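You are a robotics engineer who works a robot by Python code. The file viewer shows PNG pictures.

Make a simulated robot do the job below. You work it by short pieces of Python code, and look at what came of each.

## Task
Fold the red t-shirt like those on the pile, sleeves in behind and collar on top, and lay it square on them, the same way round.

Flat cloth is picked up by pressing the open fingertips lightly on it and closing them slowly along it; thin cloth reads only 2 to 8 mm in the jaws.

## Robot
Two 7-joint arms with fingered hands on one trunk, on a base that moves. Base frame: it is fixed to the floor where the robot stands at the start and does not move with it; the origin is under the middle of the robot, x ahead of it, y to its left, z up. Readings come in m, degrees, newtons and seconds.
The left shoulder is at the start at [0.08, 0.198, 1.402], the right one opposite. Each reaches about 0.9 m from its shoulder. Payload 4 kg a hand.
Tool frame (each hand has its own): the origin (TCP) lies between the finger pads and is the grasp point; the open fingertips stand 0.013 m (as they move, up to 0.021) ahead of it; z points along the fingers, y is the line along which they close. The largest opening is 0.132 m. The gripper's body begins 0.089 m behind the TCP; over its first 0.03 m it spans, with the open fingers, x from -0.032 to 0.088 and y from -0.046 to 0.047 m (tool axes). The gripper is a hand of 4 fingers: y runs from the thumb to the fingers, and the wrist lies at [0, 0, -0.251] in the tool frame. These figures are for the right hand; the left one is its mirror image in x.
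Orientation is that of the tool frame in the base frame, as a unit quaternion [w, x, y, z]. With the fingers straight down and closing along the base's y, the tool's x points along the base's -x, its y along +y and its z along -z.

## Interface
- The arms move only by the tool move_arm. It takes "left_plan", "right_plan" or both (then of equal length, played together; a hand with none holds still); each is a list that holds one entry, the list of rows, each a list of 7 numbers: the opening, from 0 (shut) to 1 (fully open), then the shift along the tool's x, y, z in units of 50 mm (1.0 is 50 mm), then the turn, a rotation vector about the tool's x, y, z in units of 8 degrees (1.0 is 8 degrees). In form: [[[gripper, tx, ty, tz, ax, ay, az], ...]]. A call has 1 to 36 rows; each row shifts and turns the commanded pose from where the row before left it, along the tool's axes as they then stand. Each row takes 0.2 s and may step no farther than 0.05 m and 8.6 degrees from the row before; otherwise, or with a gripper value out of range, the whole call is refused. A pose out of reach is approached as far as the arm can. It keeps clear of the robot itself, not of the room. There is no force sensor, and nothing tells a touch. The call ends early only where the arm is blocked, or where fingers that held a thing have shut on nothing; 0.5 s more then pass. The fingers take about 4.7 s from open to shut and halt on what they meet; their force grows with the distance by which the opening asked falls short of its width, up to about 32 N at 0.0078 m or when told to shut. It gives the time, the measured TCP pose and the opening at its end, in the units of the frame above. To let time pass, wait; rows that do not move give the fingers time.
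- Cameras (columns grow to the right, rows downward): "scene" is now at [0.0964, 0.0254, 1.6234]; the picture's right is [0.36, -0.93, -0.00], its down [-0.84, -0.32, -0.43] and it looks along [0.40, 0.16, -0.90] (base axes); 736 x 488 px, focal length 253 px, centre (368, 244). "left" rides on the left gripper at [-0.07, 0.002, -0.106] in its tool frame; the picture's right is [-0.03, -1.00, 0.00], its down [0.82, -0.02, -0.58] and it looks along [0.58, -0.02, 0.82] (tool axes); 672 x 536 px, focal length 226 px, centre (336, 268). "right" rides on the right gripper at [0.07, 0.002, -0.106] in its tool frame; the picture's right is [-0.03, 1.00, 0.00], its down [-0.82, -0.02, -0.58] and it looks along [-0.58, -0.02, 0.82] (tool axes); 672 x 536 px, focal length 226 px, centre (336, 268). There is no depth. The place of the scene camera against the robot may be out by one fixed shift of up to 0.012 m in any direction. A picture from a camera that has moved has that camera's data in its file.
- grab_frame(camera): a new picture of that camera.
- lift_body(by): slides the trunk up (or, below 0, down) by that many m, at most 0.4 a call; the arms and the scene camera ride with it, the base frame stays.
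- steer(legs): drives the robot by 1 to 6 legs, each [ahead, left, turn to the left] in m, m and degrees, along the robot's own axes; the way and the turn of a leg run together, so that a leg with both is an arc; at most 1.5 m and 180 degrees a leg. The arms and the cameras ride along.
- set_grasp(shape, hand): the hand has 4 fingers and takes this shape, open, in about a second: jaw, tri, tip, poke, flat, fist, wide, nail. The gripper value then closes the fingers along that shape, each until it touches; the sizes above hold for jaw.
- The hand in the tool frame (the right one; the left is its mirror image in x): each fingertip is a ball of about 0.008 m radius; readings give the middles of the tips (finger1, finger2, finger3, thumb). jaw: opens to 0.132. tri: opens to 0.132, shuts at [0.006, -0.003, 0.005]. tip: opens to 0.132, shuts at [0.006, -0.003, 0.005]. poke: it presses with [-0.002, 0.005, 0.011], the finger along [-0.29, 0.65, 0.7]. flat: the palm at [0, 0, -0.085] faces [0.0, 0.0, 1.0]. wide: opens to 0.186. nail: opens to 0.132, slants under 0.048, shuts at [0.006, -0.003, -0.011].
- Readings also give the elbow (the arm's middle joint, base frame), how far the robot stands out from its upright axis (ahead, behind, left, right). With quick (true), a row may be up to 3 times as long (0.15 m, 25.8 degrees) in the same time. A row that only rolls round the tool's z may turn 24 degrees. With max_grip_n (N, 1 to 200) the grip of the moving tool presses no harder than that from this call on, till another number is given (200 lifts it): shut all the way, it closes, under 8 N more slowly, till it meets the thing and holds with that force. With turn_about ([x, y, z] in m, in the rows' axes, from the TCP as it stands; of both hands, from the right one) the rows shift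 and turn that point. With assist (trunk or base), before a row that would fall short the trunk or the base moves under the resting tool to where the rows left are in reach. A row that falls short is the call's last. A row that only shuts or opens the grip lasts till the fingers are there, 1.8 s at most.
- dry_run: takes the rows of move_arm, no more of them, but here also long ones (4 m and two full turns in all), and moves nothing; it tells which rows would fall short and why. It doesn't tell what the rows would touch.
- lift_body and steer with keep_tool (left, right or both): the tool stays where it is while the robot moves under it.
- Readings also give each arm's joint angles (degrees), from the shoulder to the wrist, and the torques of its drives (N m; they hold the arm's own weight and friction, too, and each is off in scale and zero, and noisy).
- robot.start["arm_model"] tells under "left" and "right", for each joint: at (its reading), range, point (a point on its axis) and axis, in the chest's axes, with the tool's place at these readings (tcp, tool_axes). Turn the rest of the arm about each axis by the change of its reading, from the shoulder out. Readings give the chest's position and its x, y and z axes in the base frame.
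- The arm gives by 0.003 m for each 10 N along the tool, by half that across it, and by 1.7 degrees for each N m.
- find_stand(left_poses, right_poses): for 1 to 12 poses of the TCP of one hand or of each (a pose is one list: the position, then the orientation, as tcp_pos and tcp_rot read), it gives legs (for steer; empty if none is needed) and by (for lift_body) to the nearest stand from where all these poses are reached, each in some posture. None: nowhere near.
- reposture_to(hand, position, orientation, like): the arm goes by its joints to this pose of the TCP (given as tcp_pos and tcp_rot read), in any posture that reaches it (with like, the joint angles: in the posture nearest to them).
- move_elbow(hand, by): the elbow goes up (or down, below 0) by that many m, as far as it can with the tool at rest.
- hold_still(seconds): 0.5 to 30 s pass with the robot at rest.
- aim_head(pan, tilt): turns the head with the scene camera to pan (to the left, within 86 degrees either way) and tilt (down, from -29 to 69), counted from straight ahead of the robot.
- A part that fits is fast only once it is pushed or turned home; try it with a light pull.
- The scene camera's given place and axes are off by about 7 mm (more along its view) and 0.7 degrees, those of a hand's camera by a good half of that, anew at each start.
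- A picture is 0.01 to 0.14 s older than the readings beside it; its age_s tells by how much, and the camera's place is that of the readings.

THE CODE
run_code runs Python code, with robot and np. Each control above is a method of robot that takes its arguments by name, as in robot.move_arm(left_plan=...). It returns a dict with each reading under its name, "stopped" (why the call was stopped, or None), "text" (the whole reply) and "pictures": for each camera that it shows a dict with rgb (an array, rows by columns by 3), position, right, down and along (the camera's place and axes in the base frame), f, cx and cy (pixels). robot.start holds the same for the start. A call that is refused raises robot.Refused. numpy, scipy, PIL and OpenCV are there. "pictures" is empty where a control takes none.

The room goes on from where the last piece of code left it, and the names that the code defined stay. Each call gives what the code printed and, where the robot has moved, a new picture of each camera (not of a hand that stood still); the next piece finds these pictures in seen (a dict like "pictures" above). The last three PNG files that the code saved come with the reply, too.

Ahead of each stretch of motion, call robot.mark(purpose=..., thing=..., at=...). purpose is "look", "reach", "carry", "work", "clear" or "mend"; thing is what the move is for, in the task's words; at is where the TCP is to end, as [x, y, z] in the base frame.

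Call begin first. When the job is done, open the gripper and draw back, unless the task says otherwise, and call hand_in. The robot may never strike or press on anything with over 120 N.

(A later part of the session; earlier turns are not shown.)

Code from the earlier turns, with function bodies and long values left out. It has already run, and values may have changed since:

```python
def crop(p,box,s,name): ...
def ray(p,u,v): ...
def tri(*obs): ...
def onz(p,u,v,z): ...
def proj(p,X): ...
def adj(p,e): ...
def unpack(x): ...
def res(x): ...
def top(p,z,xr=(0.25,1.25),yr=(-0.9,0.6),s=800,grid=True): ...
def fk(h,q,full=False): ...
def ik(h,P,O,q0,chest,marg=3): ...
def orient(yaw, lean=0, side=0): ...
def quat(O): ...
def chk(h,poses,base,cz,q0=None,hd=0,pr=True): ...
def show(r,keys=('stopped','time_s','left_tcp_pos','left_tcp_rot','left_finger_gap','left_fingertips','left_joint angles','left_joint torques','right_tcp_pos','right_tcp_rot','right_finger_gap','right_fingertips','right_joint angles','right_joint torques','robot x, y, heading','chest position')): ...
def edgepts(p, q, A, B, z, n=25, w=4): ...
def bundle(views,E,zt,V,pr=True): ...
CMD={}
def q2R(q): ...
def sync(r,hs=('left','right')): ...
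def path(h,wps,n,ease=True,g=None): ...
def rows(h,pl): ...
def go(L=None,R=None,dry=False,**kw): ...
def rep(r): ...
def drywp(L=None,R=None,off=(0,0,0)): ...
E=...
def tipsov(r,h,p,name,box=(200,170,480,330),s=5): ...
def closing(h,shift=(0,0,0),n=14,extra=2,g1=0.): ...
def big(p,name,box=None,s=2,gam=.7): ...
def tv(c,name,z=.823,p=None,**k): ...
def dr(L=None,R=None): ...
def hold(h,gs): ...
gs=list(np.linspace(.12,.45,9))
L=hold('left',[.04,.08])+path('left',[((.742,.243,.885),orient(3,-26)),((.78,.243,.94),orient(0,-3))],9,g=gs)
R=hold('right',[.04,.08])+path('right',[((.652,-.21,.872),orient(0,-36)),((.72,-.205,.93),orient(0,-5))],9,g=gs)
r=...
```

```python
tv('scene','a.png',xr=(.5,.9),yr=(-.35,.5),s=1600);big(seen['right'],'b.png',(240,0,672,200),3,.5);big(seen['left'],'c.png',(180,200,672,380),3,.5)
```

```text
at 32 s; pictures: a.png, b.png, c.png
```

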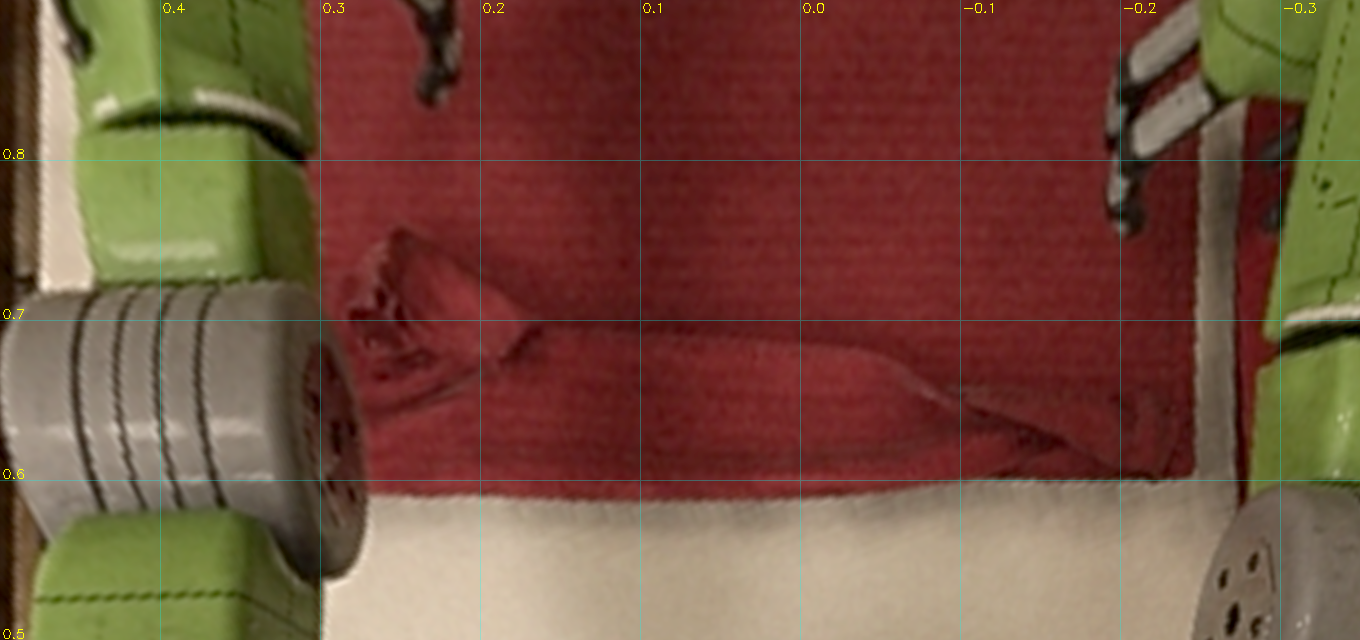

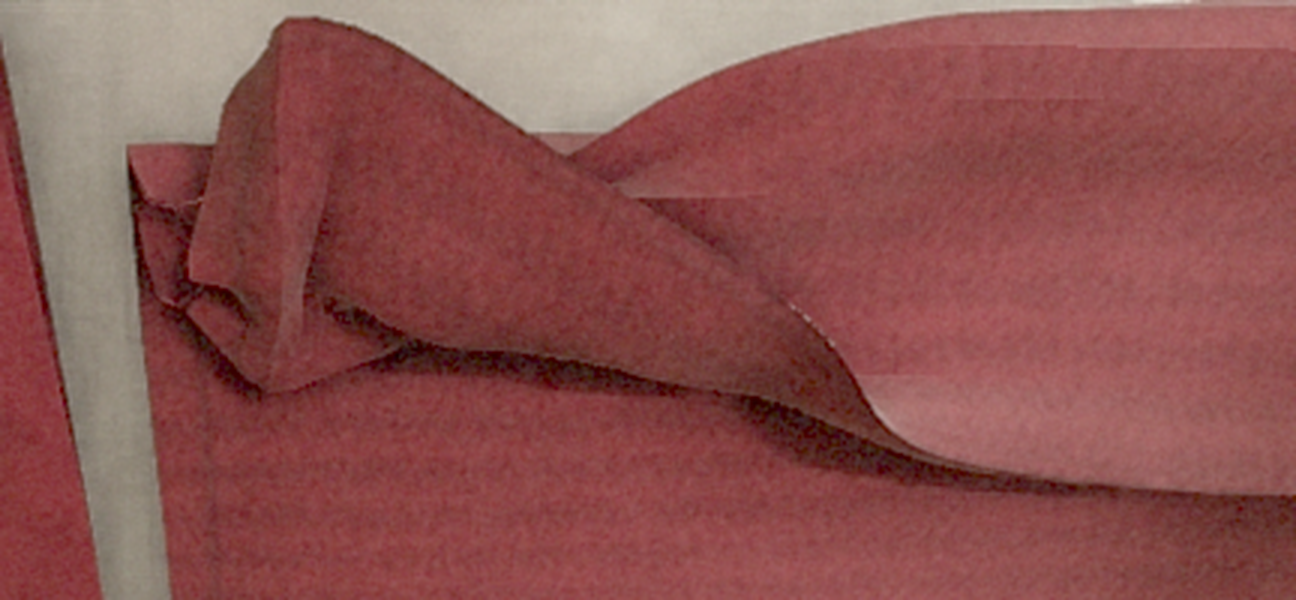

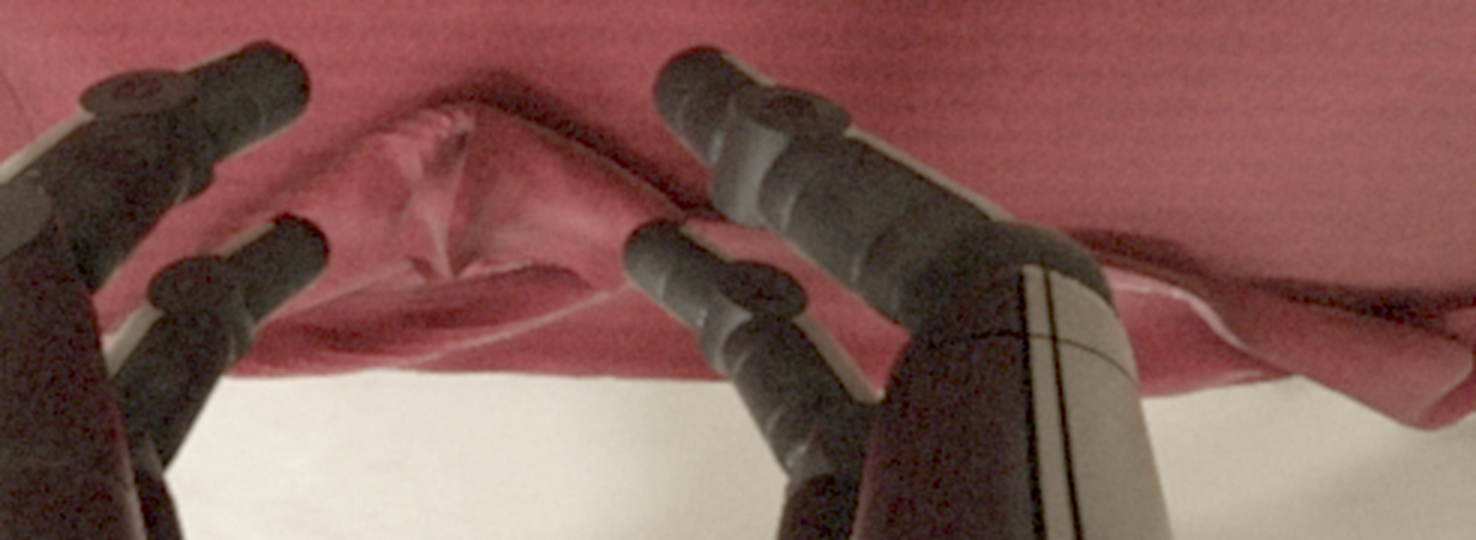

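```python
P4=seen;r4=r
big(seen['scene'],'a.png',(330,190,410,260),14,.5);big(seen['scene'],'b.png',(430,250,520,320),13,.5);big(seen['left'],'c.png',(240,215,420,335),7,.5)
def A(c,p=None): return adj((p or seen)[c],E[c])
print('hem peak',tri((A('right'),340,7),(A('left'),657,341)))
```

```text
hem peak (array([ 0.5905, -0.1999,  0.8606]), [0.0009, 0.0009])
at 32 s; pictures: a.png, b.png, c.png
```

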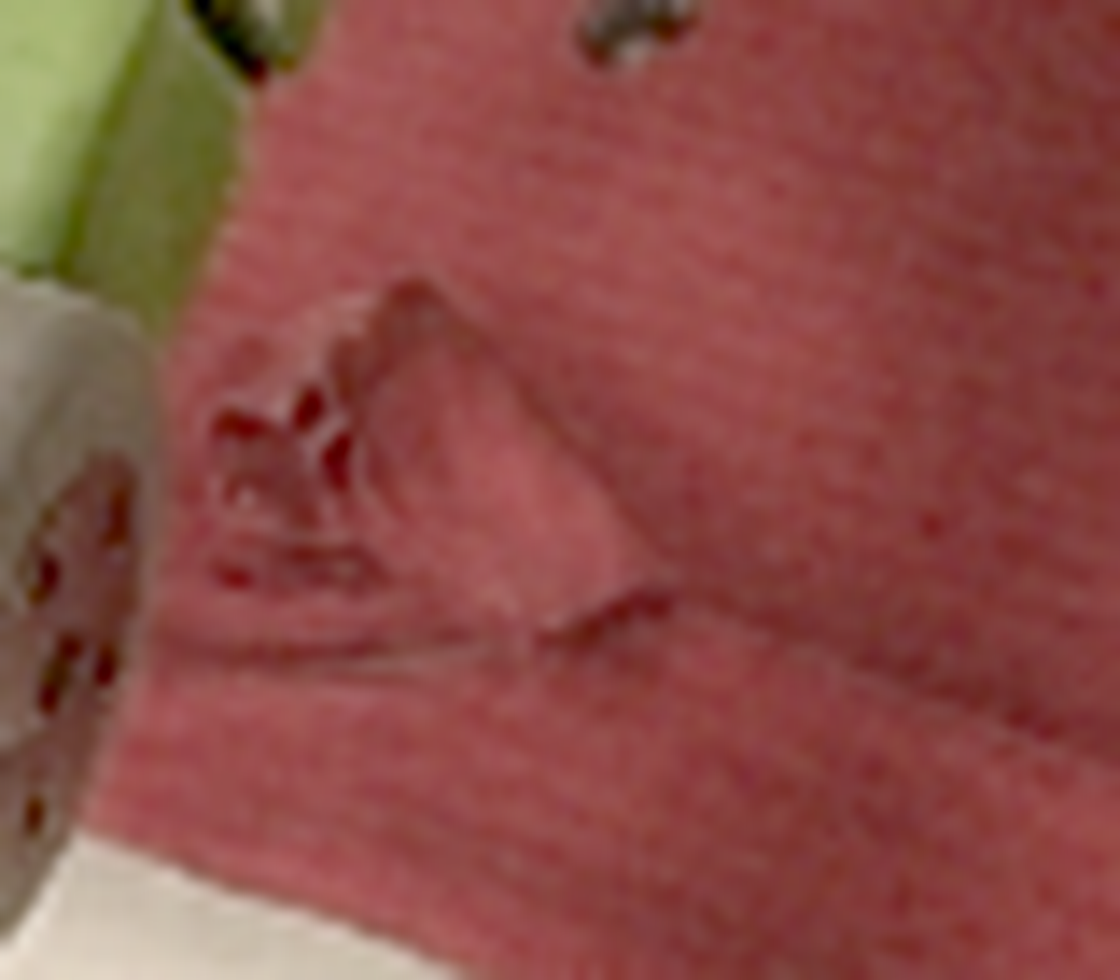

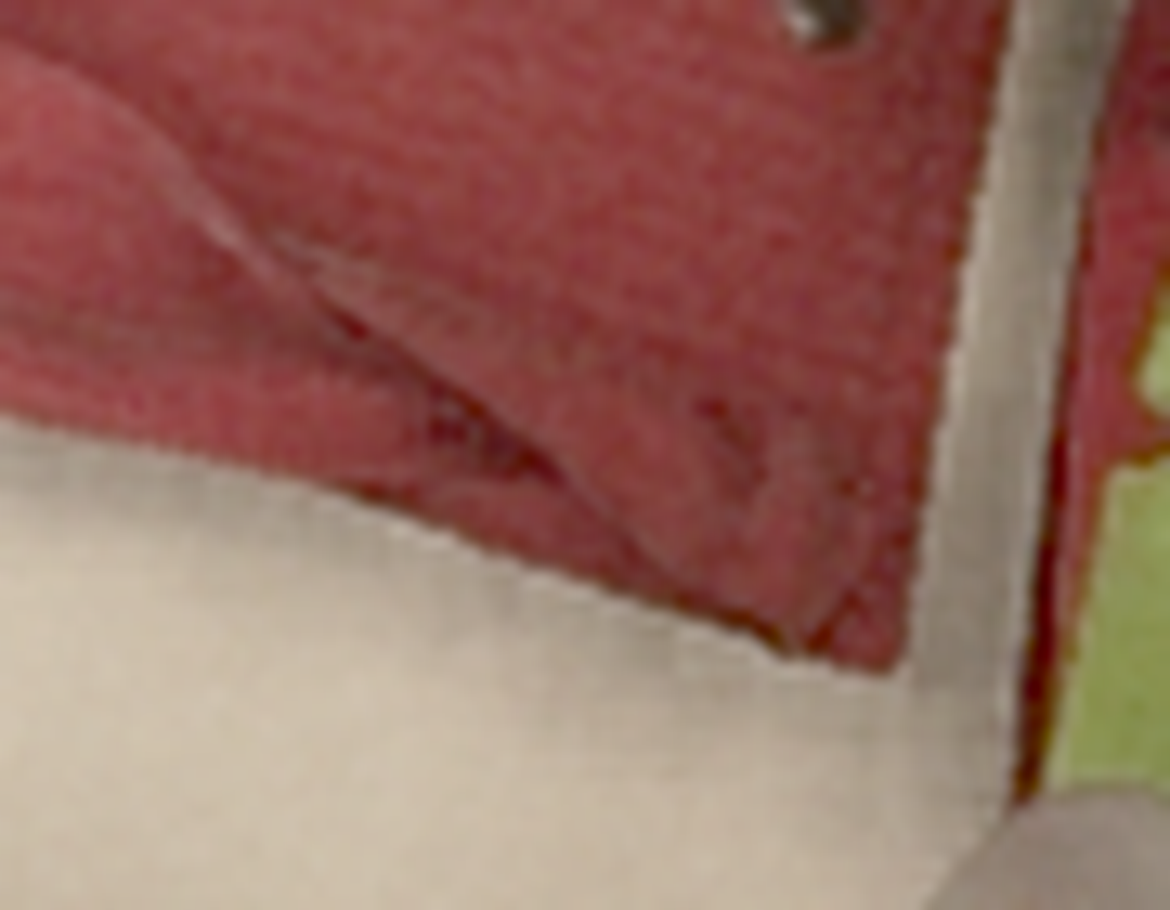

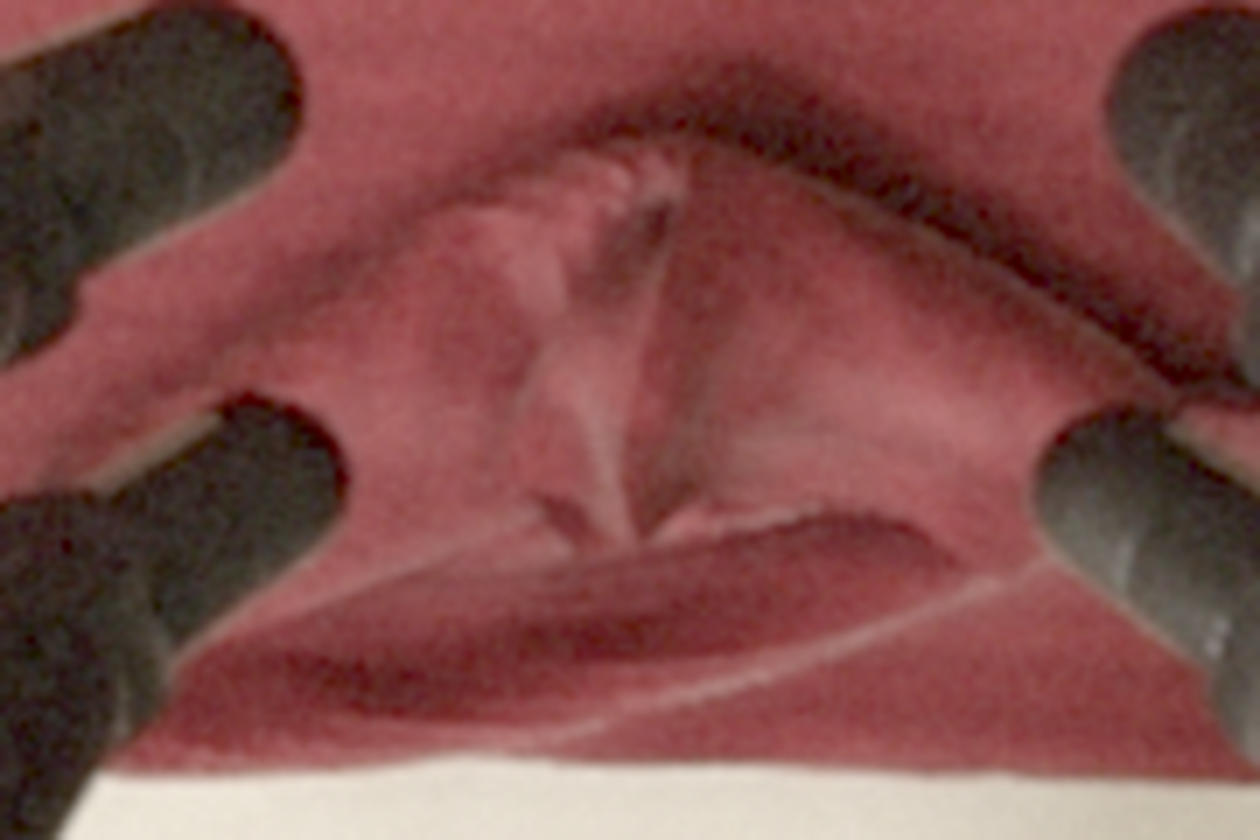

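```python
print('apex',tri((A('left'),337.1,235),(A('scene'),359.6,210.4)))
print('pleat end',tri((A('left'),330,292.9),(A('scene'),347,225)))
sync(r)
L=path('left',[((.69,.29,.915),orient(90,0))],15,g=.38)
R=path('right',[((.64,-.195,.925),orient(35,5)),((.585,-.185,.905),orient(72,12))],15,g=.38)
if dr(L,R):
    robot.mark(purpose='mend',thing='turned-back cuff and hem corner of the red t-shirt',at=[.69,.29,.85])
    r=go(L,R)
```

```text
apex (array([0.7419, 0.2428, 0.8442]), [0.0002, 0.0002])
pleat end (array([0.6703, 0.2537, 0.8548]), [0.0044, 0.0044])
every row is in reach
t 35.1 stopped None chest [0.2231, 0.0292, 1.3427]
left [0.6893 0.2899 0.9146] dev mm [-0.7 -0.1 -0.4] deg [-0.2  0.2 -0.2] gap 0.05 tip bottom z [0.901  0.9022 0.901  0.8998]
   tips [[-0.0179, 0.0336, 0.0056], [0.0174, 0.0328, 0.0045], [0.0177, -0.0332, 0.0056], [-0.019, -0.0338, 0.0067]]
   q [9.5, -16.9, 61.6, 66.8, 121.9, 145.6, -67.8] tau [0.11, 12.36, 11.65, 6.34, -0.16, 0.05, -0.02]
right [ 0.5849 -0.1846  0.9049] dev mm [-0.1  0.4 -0.1] deg [-0.2 -0.2 -0.4] gap 0.0508 tip bottom z [0.8841 0.8858 0.9004 0.8973]
   tips [[0.0181, 0.0339, 0.0049], [-0.0178, 0.0331, 0.0056], [-0.0179, -0.0342, 0.0046], [0.0181, -0.0349, 0.0057]]
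   q [3.7, -57.6, 69.3, 95.4, 141.6, 116.5, -24.3] tau [-0.85, 0.1, 10.9, 8.07, -0.14, 0.1, 0.07]
at 35 s; pictures: scene, right, left
```

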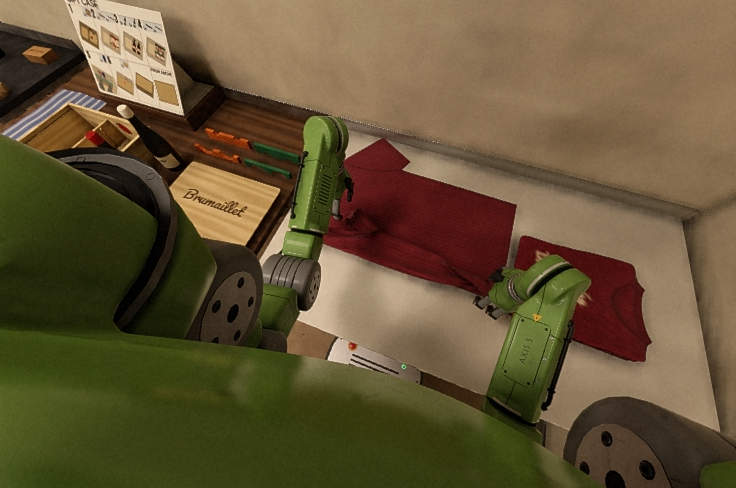

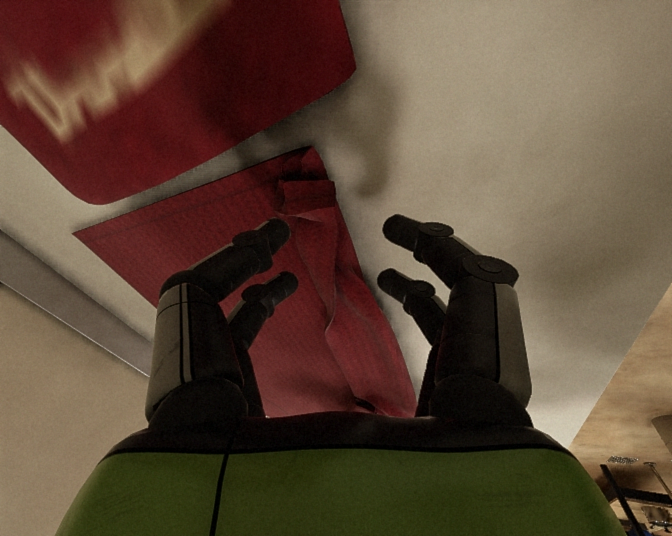

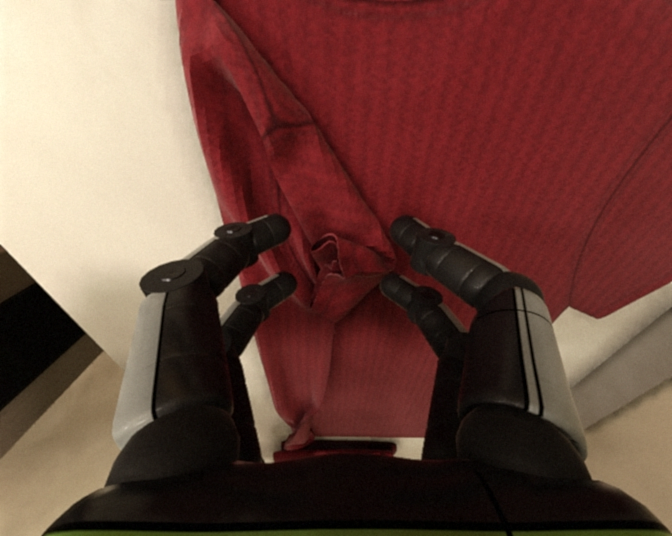

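```python
P5=seen
big(seen['left'],'a.png',(170,0,430,350),4,.6);big(seen['right'],'b.png',(250,130,420,360),5,.45);tv('scene','c.png',xr=(.55,.85),yr=(.1,.45),s=3200,z=.845)
```

```text
at 35 s; pictures: a.png, b.png, c.png
```

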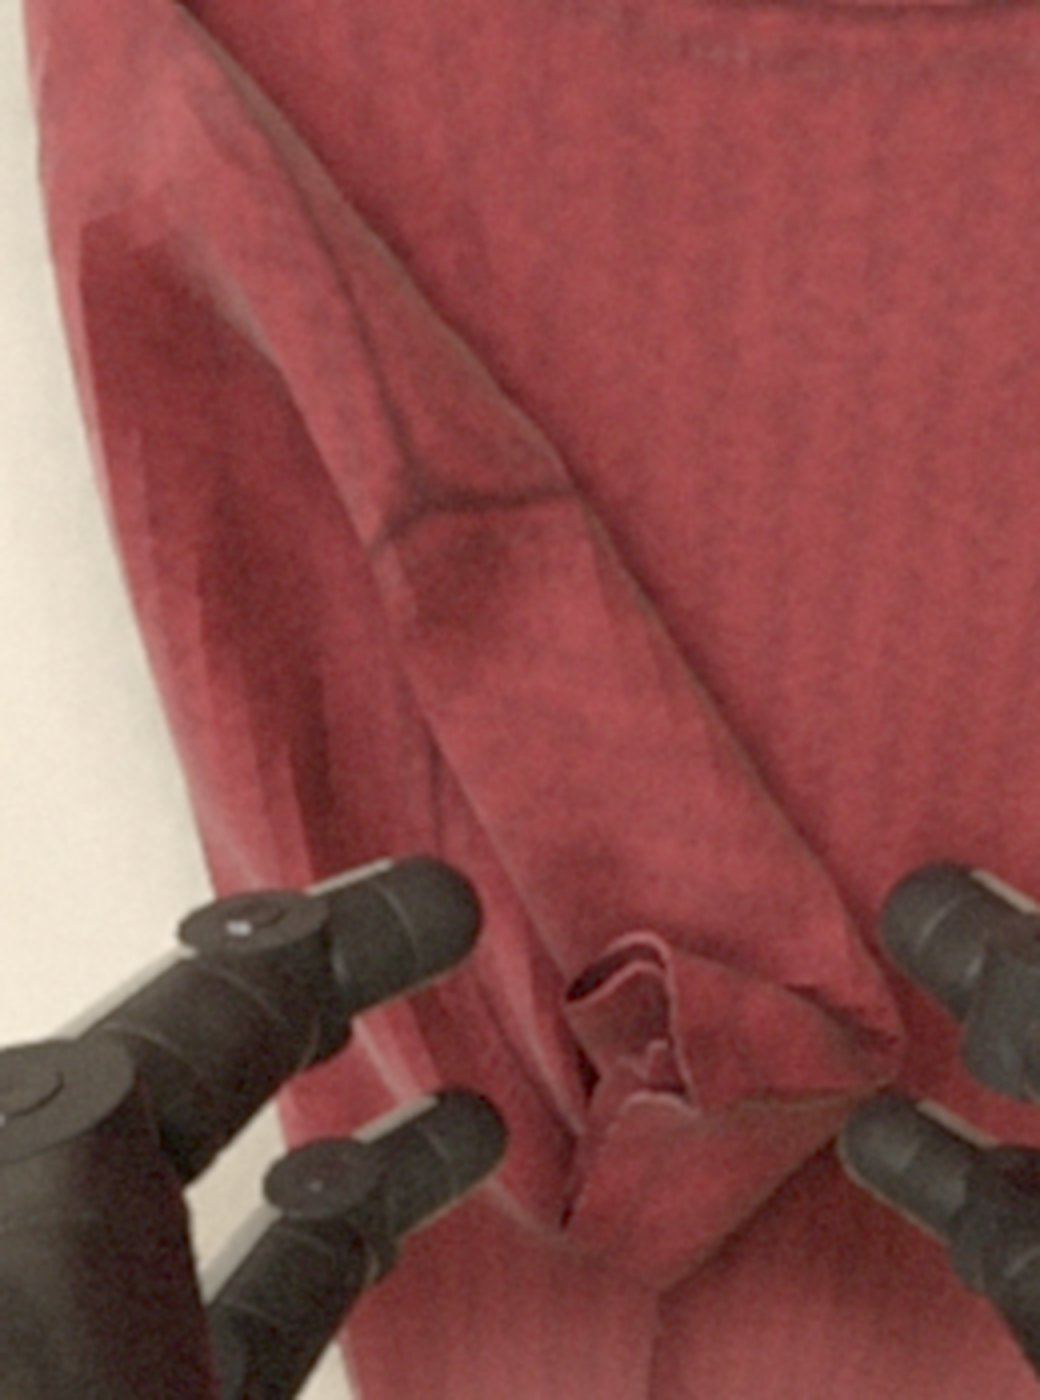

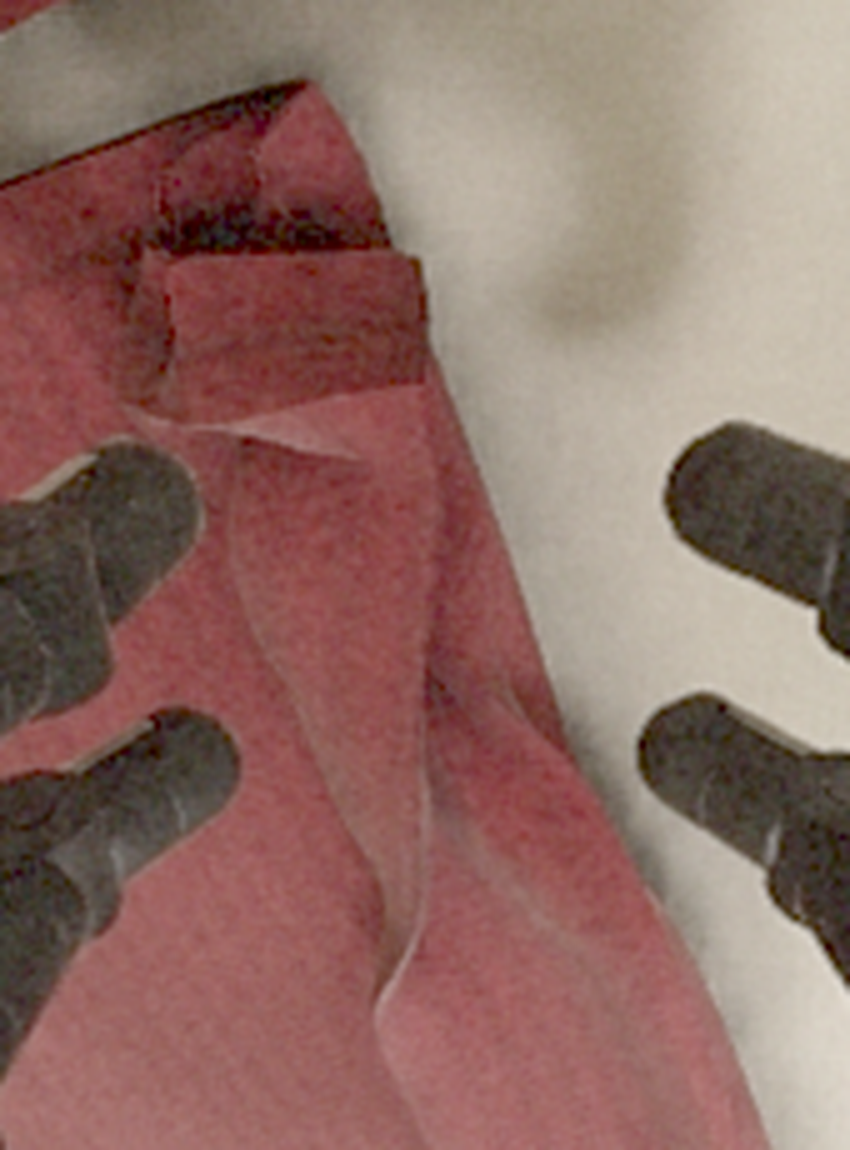

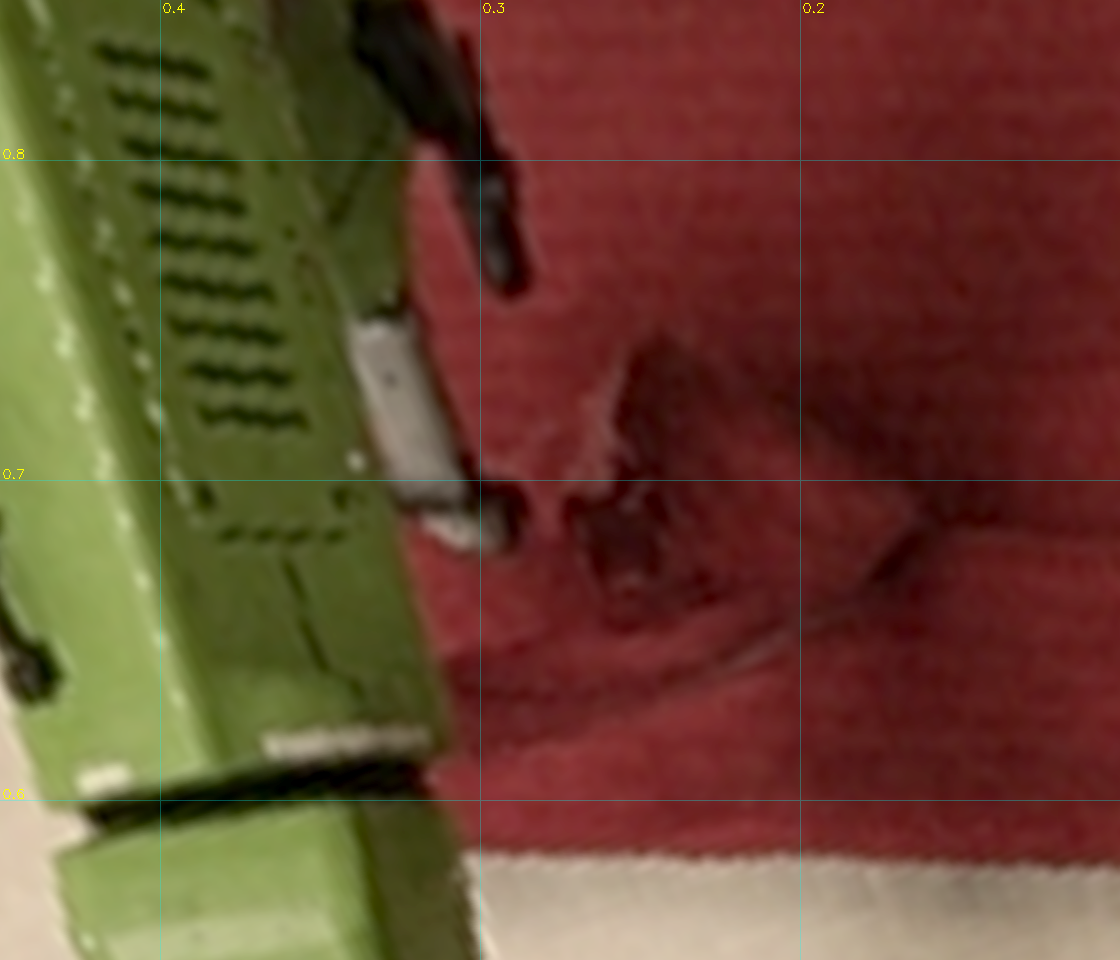

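```python
l4,l5,s5,r4_,r5=A('left',P4),A('left',P5),A('scene',P5),A('right',P4),A('right',P5)
print('tip a',tri((l4,316.4,286),(l5,312,250.7)))
print('tip b',tri((l4,330,292.9),(l5,312,250.7)))
print('curl',tri((l4,330,292.9),(l5,170+650/4,935/4)))
print('curl2',tri((l4,330,292.9),(l5,170+693/4,1110/4)))
print('apex',tri((l4,337.1,235),(l5,170+900/4,1070/4)))
for nm,uv in(('shoulder pt',(276,126)),('edge mid',(170+480/4,830/4)),('tip',(312,250.7)),('curl',(332.5,234)),('curl2',(343,277)),('low corner',(170+565/4,1230/4)),('armpit',(170+660/4,1290/4))):
    print(nm,[onz(l5,*uv,z).tolist() for z in(.84,.855,.87)])
print('hem peak',tri((r4_,340,7),(r5,250+425/5,130+385/5)))
print('hem corner',tri((r4_,240+225/3,103/3),(r5,250+417/5,130+257/5)))
print('hem c2',tri((r4_,240+190/3,280/3),(r5,250+172/5,130+263/5)))
print('hem twist',tri((r4_,240+870/3,400/3),(r5,250+378/5,130+1010/5)))
print('fold end',tri((r4_,240+128/3,145/3),(r5,250+310/5,130+80/5)))
print('Z apex',tri((r4_,240+268/3,395/3),(r5,250+122/5,130+403/5)))
```

```text
tip a (array([0.6717, 0.2621, 0.8488]), [0.0052, 0.0052])
tip b (array([0.6662, 0.252 , 0.8456]), [0.0033, 0.0033])
curl (array([0.6802, 0.2608, 0.8511]), [0.0141, 0.0141])
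curl2 (array([0.695 , 0.2495, 0.8775]), [0.0007, 0.0007])
apex (array([0.7443, 0.2419, 0.8498]), [0.0011, 0.0011])
shoulder pt [[0.6481, 0.3491, 0.84], [0.6514, 0.35, 0.855], [0.6548, 0.351, 0.87]]
edge mid [[0.6515, 0.2928, 0.84], [0.6546, 0.2984, 0.855], [0.6576, 0.3041, 0.87]]
tip [[0.6674, 0.2519, 0.84], [0.6692, 0.261, 0.855], [0.6709, 0.2701, 0.87]]
curl [[0.6863, 0.2692, 0.84], [0.6864, 0.2769, 0.855], [0.6865, 0.2845, 0.87]]
curl2 [[0.697, 0.2215, 0.84], [0.6962, 0.2332, 0.855], [0.6954, 0.2449, 0.87]]
low corner [[0.663, 0.1782, 0.84], [0.6651, 0.1935, 0.855], [0.6672, 0.2088, 0.87]]
armpit [[0.6897, 0.1537, 0.84], [0.6895, 0.1711, 0.855], [0.6894, 0.1884, 0.87]]
hem peak (array([ 0.5905, -0.2007,  0.8612]), [0.0013, 0.0013])
hem corner (array([ 0.594 , -0.2148,  0.8371]), [0.0016, 0.0016])
hem c2 (array([ 0.6273, -0.2261,  0.8475]), [0.0, 0.0])
hem twist (array([ 0.6555, -0.0626,  0.8616]), [0.0007, 0.0007])
fold end (array([ 0.6006, -0.2404,  0.8333]), [0.0007, 0.0007])
Z apex (array([ 0.6508, -0.2077,  0.8433]), [0.0011, 0.0011])
at 35 s; pictures: none, as the robot has not moved
```

```python
L=path('left',[((.680,.283,.888),orient(90,0,22)),((.678,.279,.867),orient(90,0,28))],7,g=.3)
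R=path('right',[((.594,-.178,.872),orient(70,12)),((.606,-.174,.858),orient(68,12))],7,g=.3)
if dr(L,R): r=go(L,R)
```

```text
every row is in reach
t 36.9 stopped None chest [0.2231, 0.0288, 1.347]
left [0.6776 0.2782 0.8674] dev mm [-0.4 -0.8  0.4] deg [0.2 0.1 0.1] gap 0.0374 tip bottom z [0.8632 0.8461 0.8463 0.862 ]
   tips [[-0.018, 0.0264, 0.0054], [0.0178, 0.0279, 0.0056], [0.018, -0.0272, 0.0052], [-0.0184, -0.0278, 0.0068]]
   q [-10.0, -17.6, 52.3, 65.8, 103.6, 131.2, -43.9] tau [0.62, 11.42, 10.57, 6.36, -0.59, -0.48, 0.01]
right [ 0.6064 -0.1744  0.8582] dev mm [ 0.4 -0.4  0.2] deg [-0.4 -0.6 -0. ] gap 0.0389 tip bottom z [0.8378 0.8416 0.8512 0.8495]
   tips [[0.0178, 0.028, 0.0055], [-0.0184, 0.0275, 0.0045], [-0.0182, -0.0271, 0.0061], [0.018, -0.0281, 0.0052]]
   q [0.8, -49.0, 60.9, 89.4, 145.5, 107.5, -13.2] tau [-0.52, 1.85, 10.66, 7.44, -0.04, -0.09, 0.08]
at 37 s; pictures: scene, right, left
```

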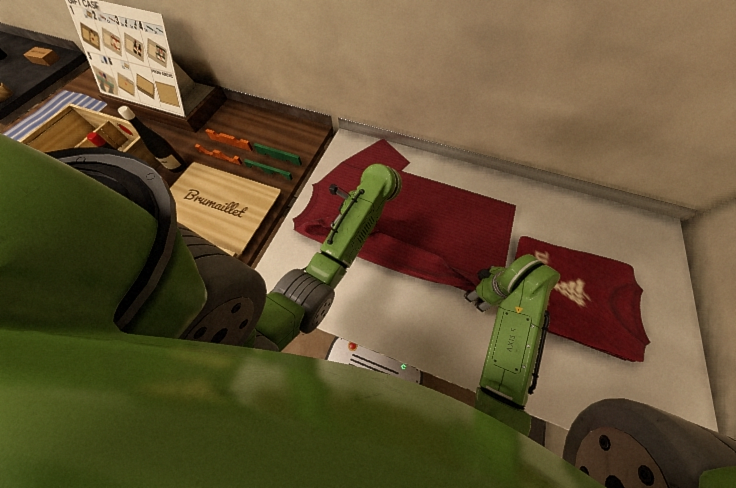

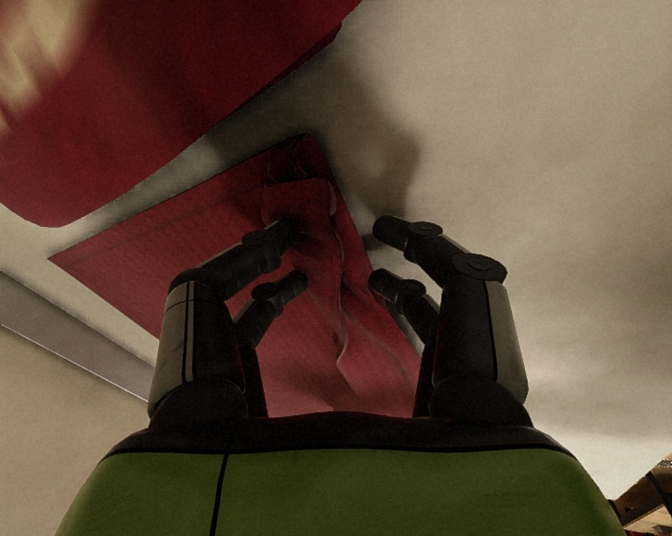

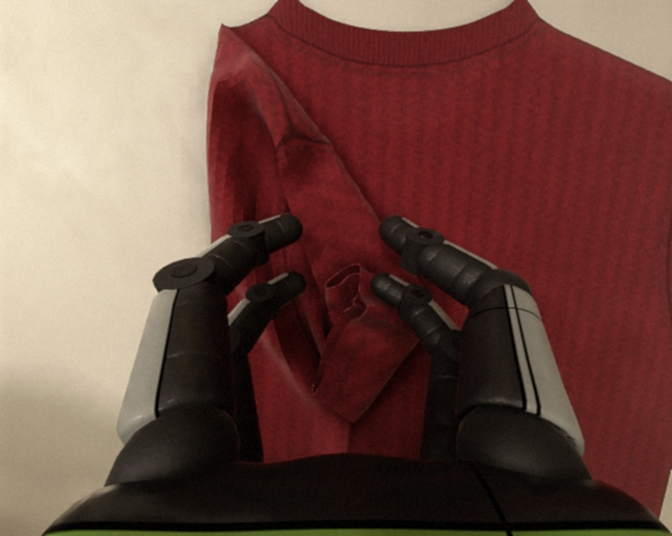

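```python
big(seen['left'],'a.png',(220,120,460,360),5,.6);big(seen['right'],'b.png',(220,120,460,360),5,.45)
```

```text
at 37 s; pictures: a.png, b.png
```

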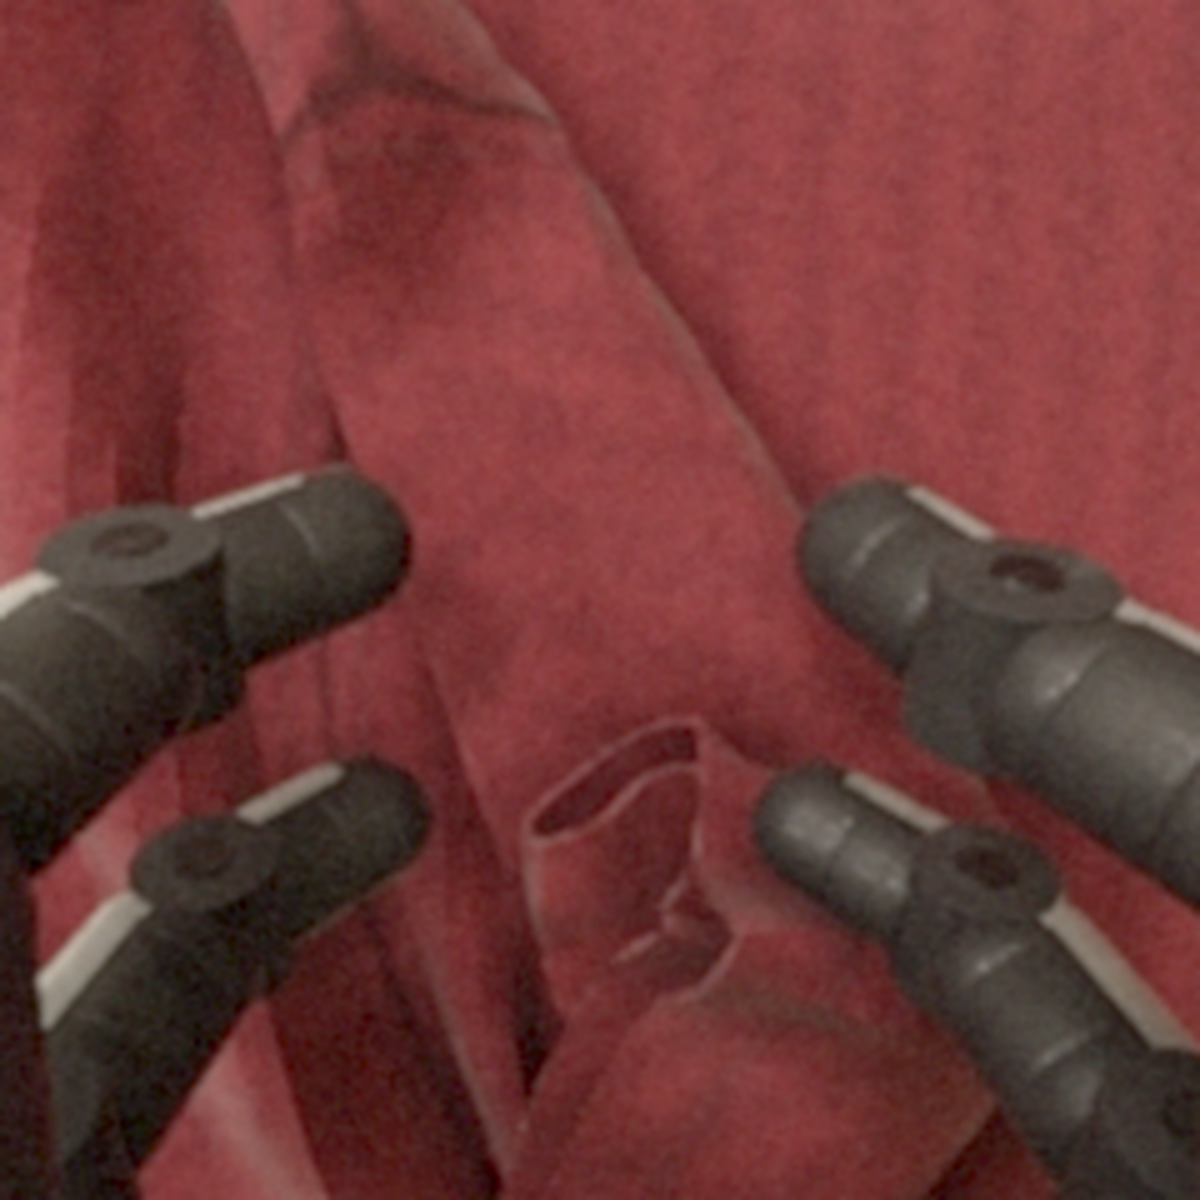

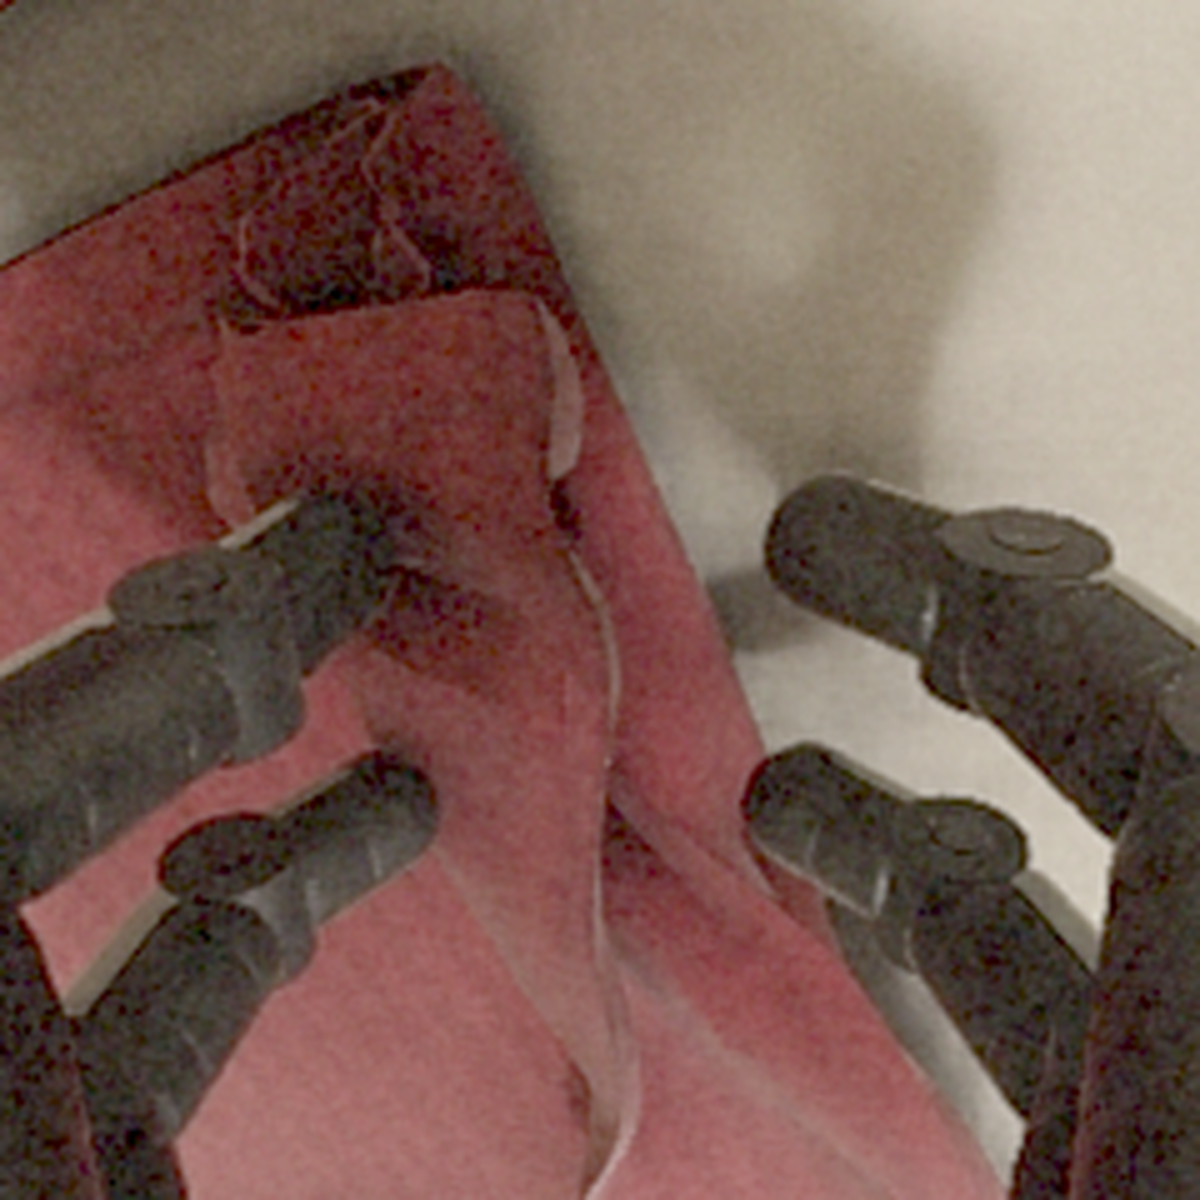

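```python
r=go(closing('left',(.006,0,-.002),n=8,extra=2),closing('right',(.014,-.005,-.005),n=8,extra=2))
```

```text
t 39.4 stopped None chest [0.2234, 0.0288, 1.3469]
left [0.6833 0.2787 0.865 ] dev mm [-0.7 -0.3  0. ] deg [0.1 0.2 0.1] gap 0.0 tip bottom z [0.861  0.8431 0.8439 0.8602]
   tips [[-0.0178, 0.0059, 0.005], [0.0182, 0.0047, 0.0061], [0.0177, -0.0044, 0.0054], [-0.0182, -0.0052, 0.006]]
   q [-9.7, -16.1, 51.3, 64.9, 104.2, 130.4, -43.5] tau [0.68, 10.83, 11.0, 6.81, -0.77, -0.26, -0.02]
right [ 0.6205 -0.1796  0.8526] dev mm [ 0.5 -0.6 -0.4] deg [-0.3 -0.3 -0.2] gap 0.0104 tip bottom z [0.8434 0.8432 0.8449 0.8407]
   tips [[0.0172, 0.0015, -0.0004], [-0.0176, 0.0071, 0.0013], [-0.0181, -0.0073, 0.0026], [0.0182, -0.0112, 0.0049]]
   q [2.0, -45.6, 60.4, 86.1, 145.8, 107.5, -14.2] tau [0.13, 1.84, 11.03, 8.35, -0.05, -0.13, 0.0]
at 39 s; pictures: scene, right, left
```

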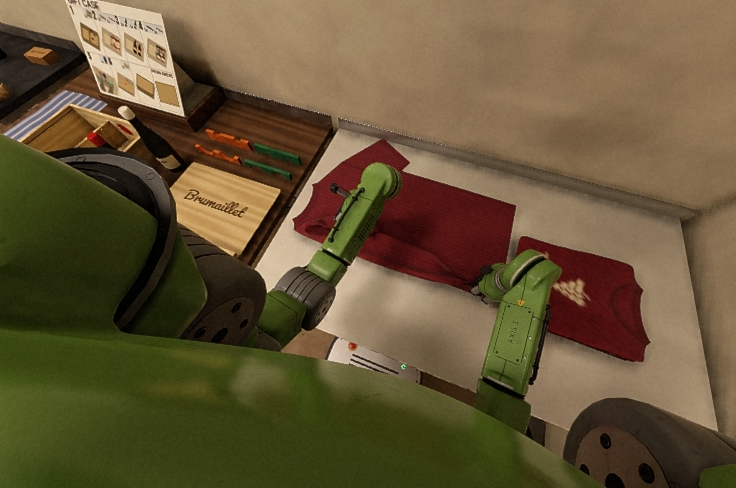

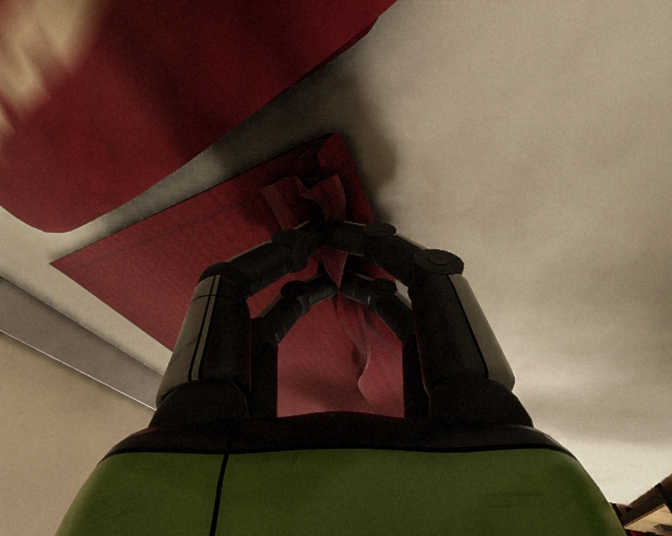

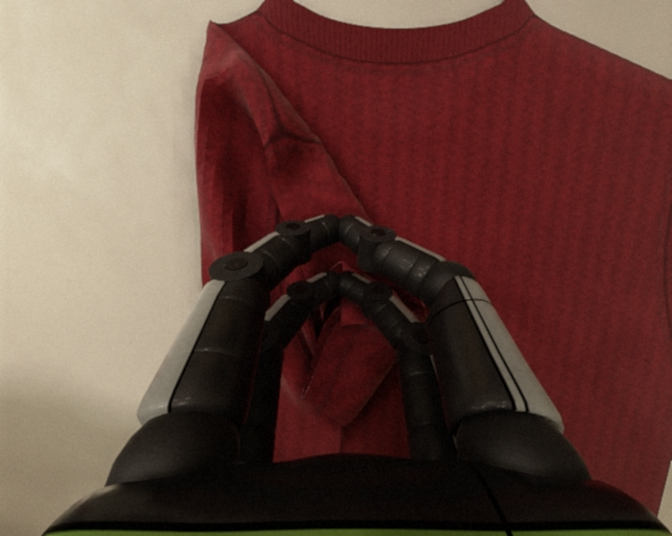

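```python
big(seen['left'],'a.png',(220,120,460,360),5,.6);big(seen['right'],'b.png',(220,120,460,360),5,.45)
```

```text
at 39 s; pictures: a.png, b.png
```

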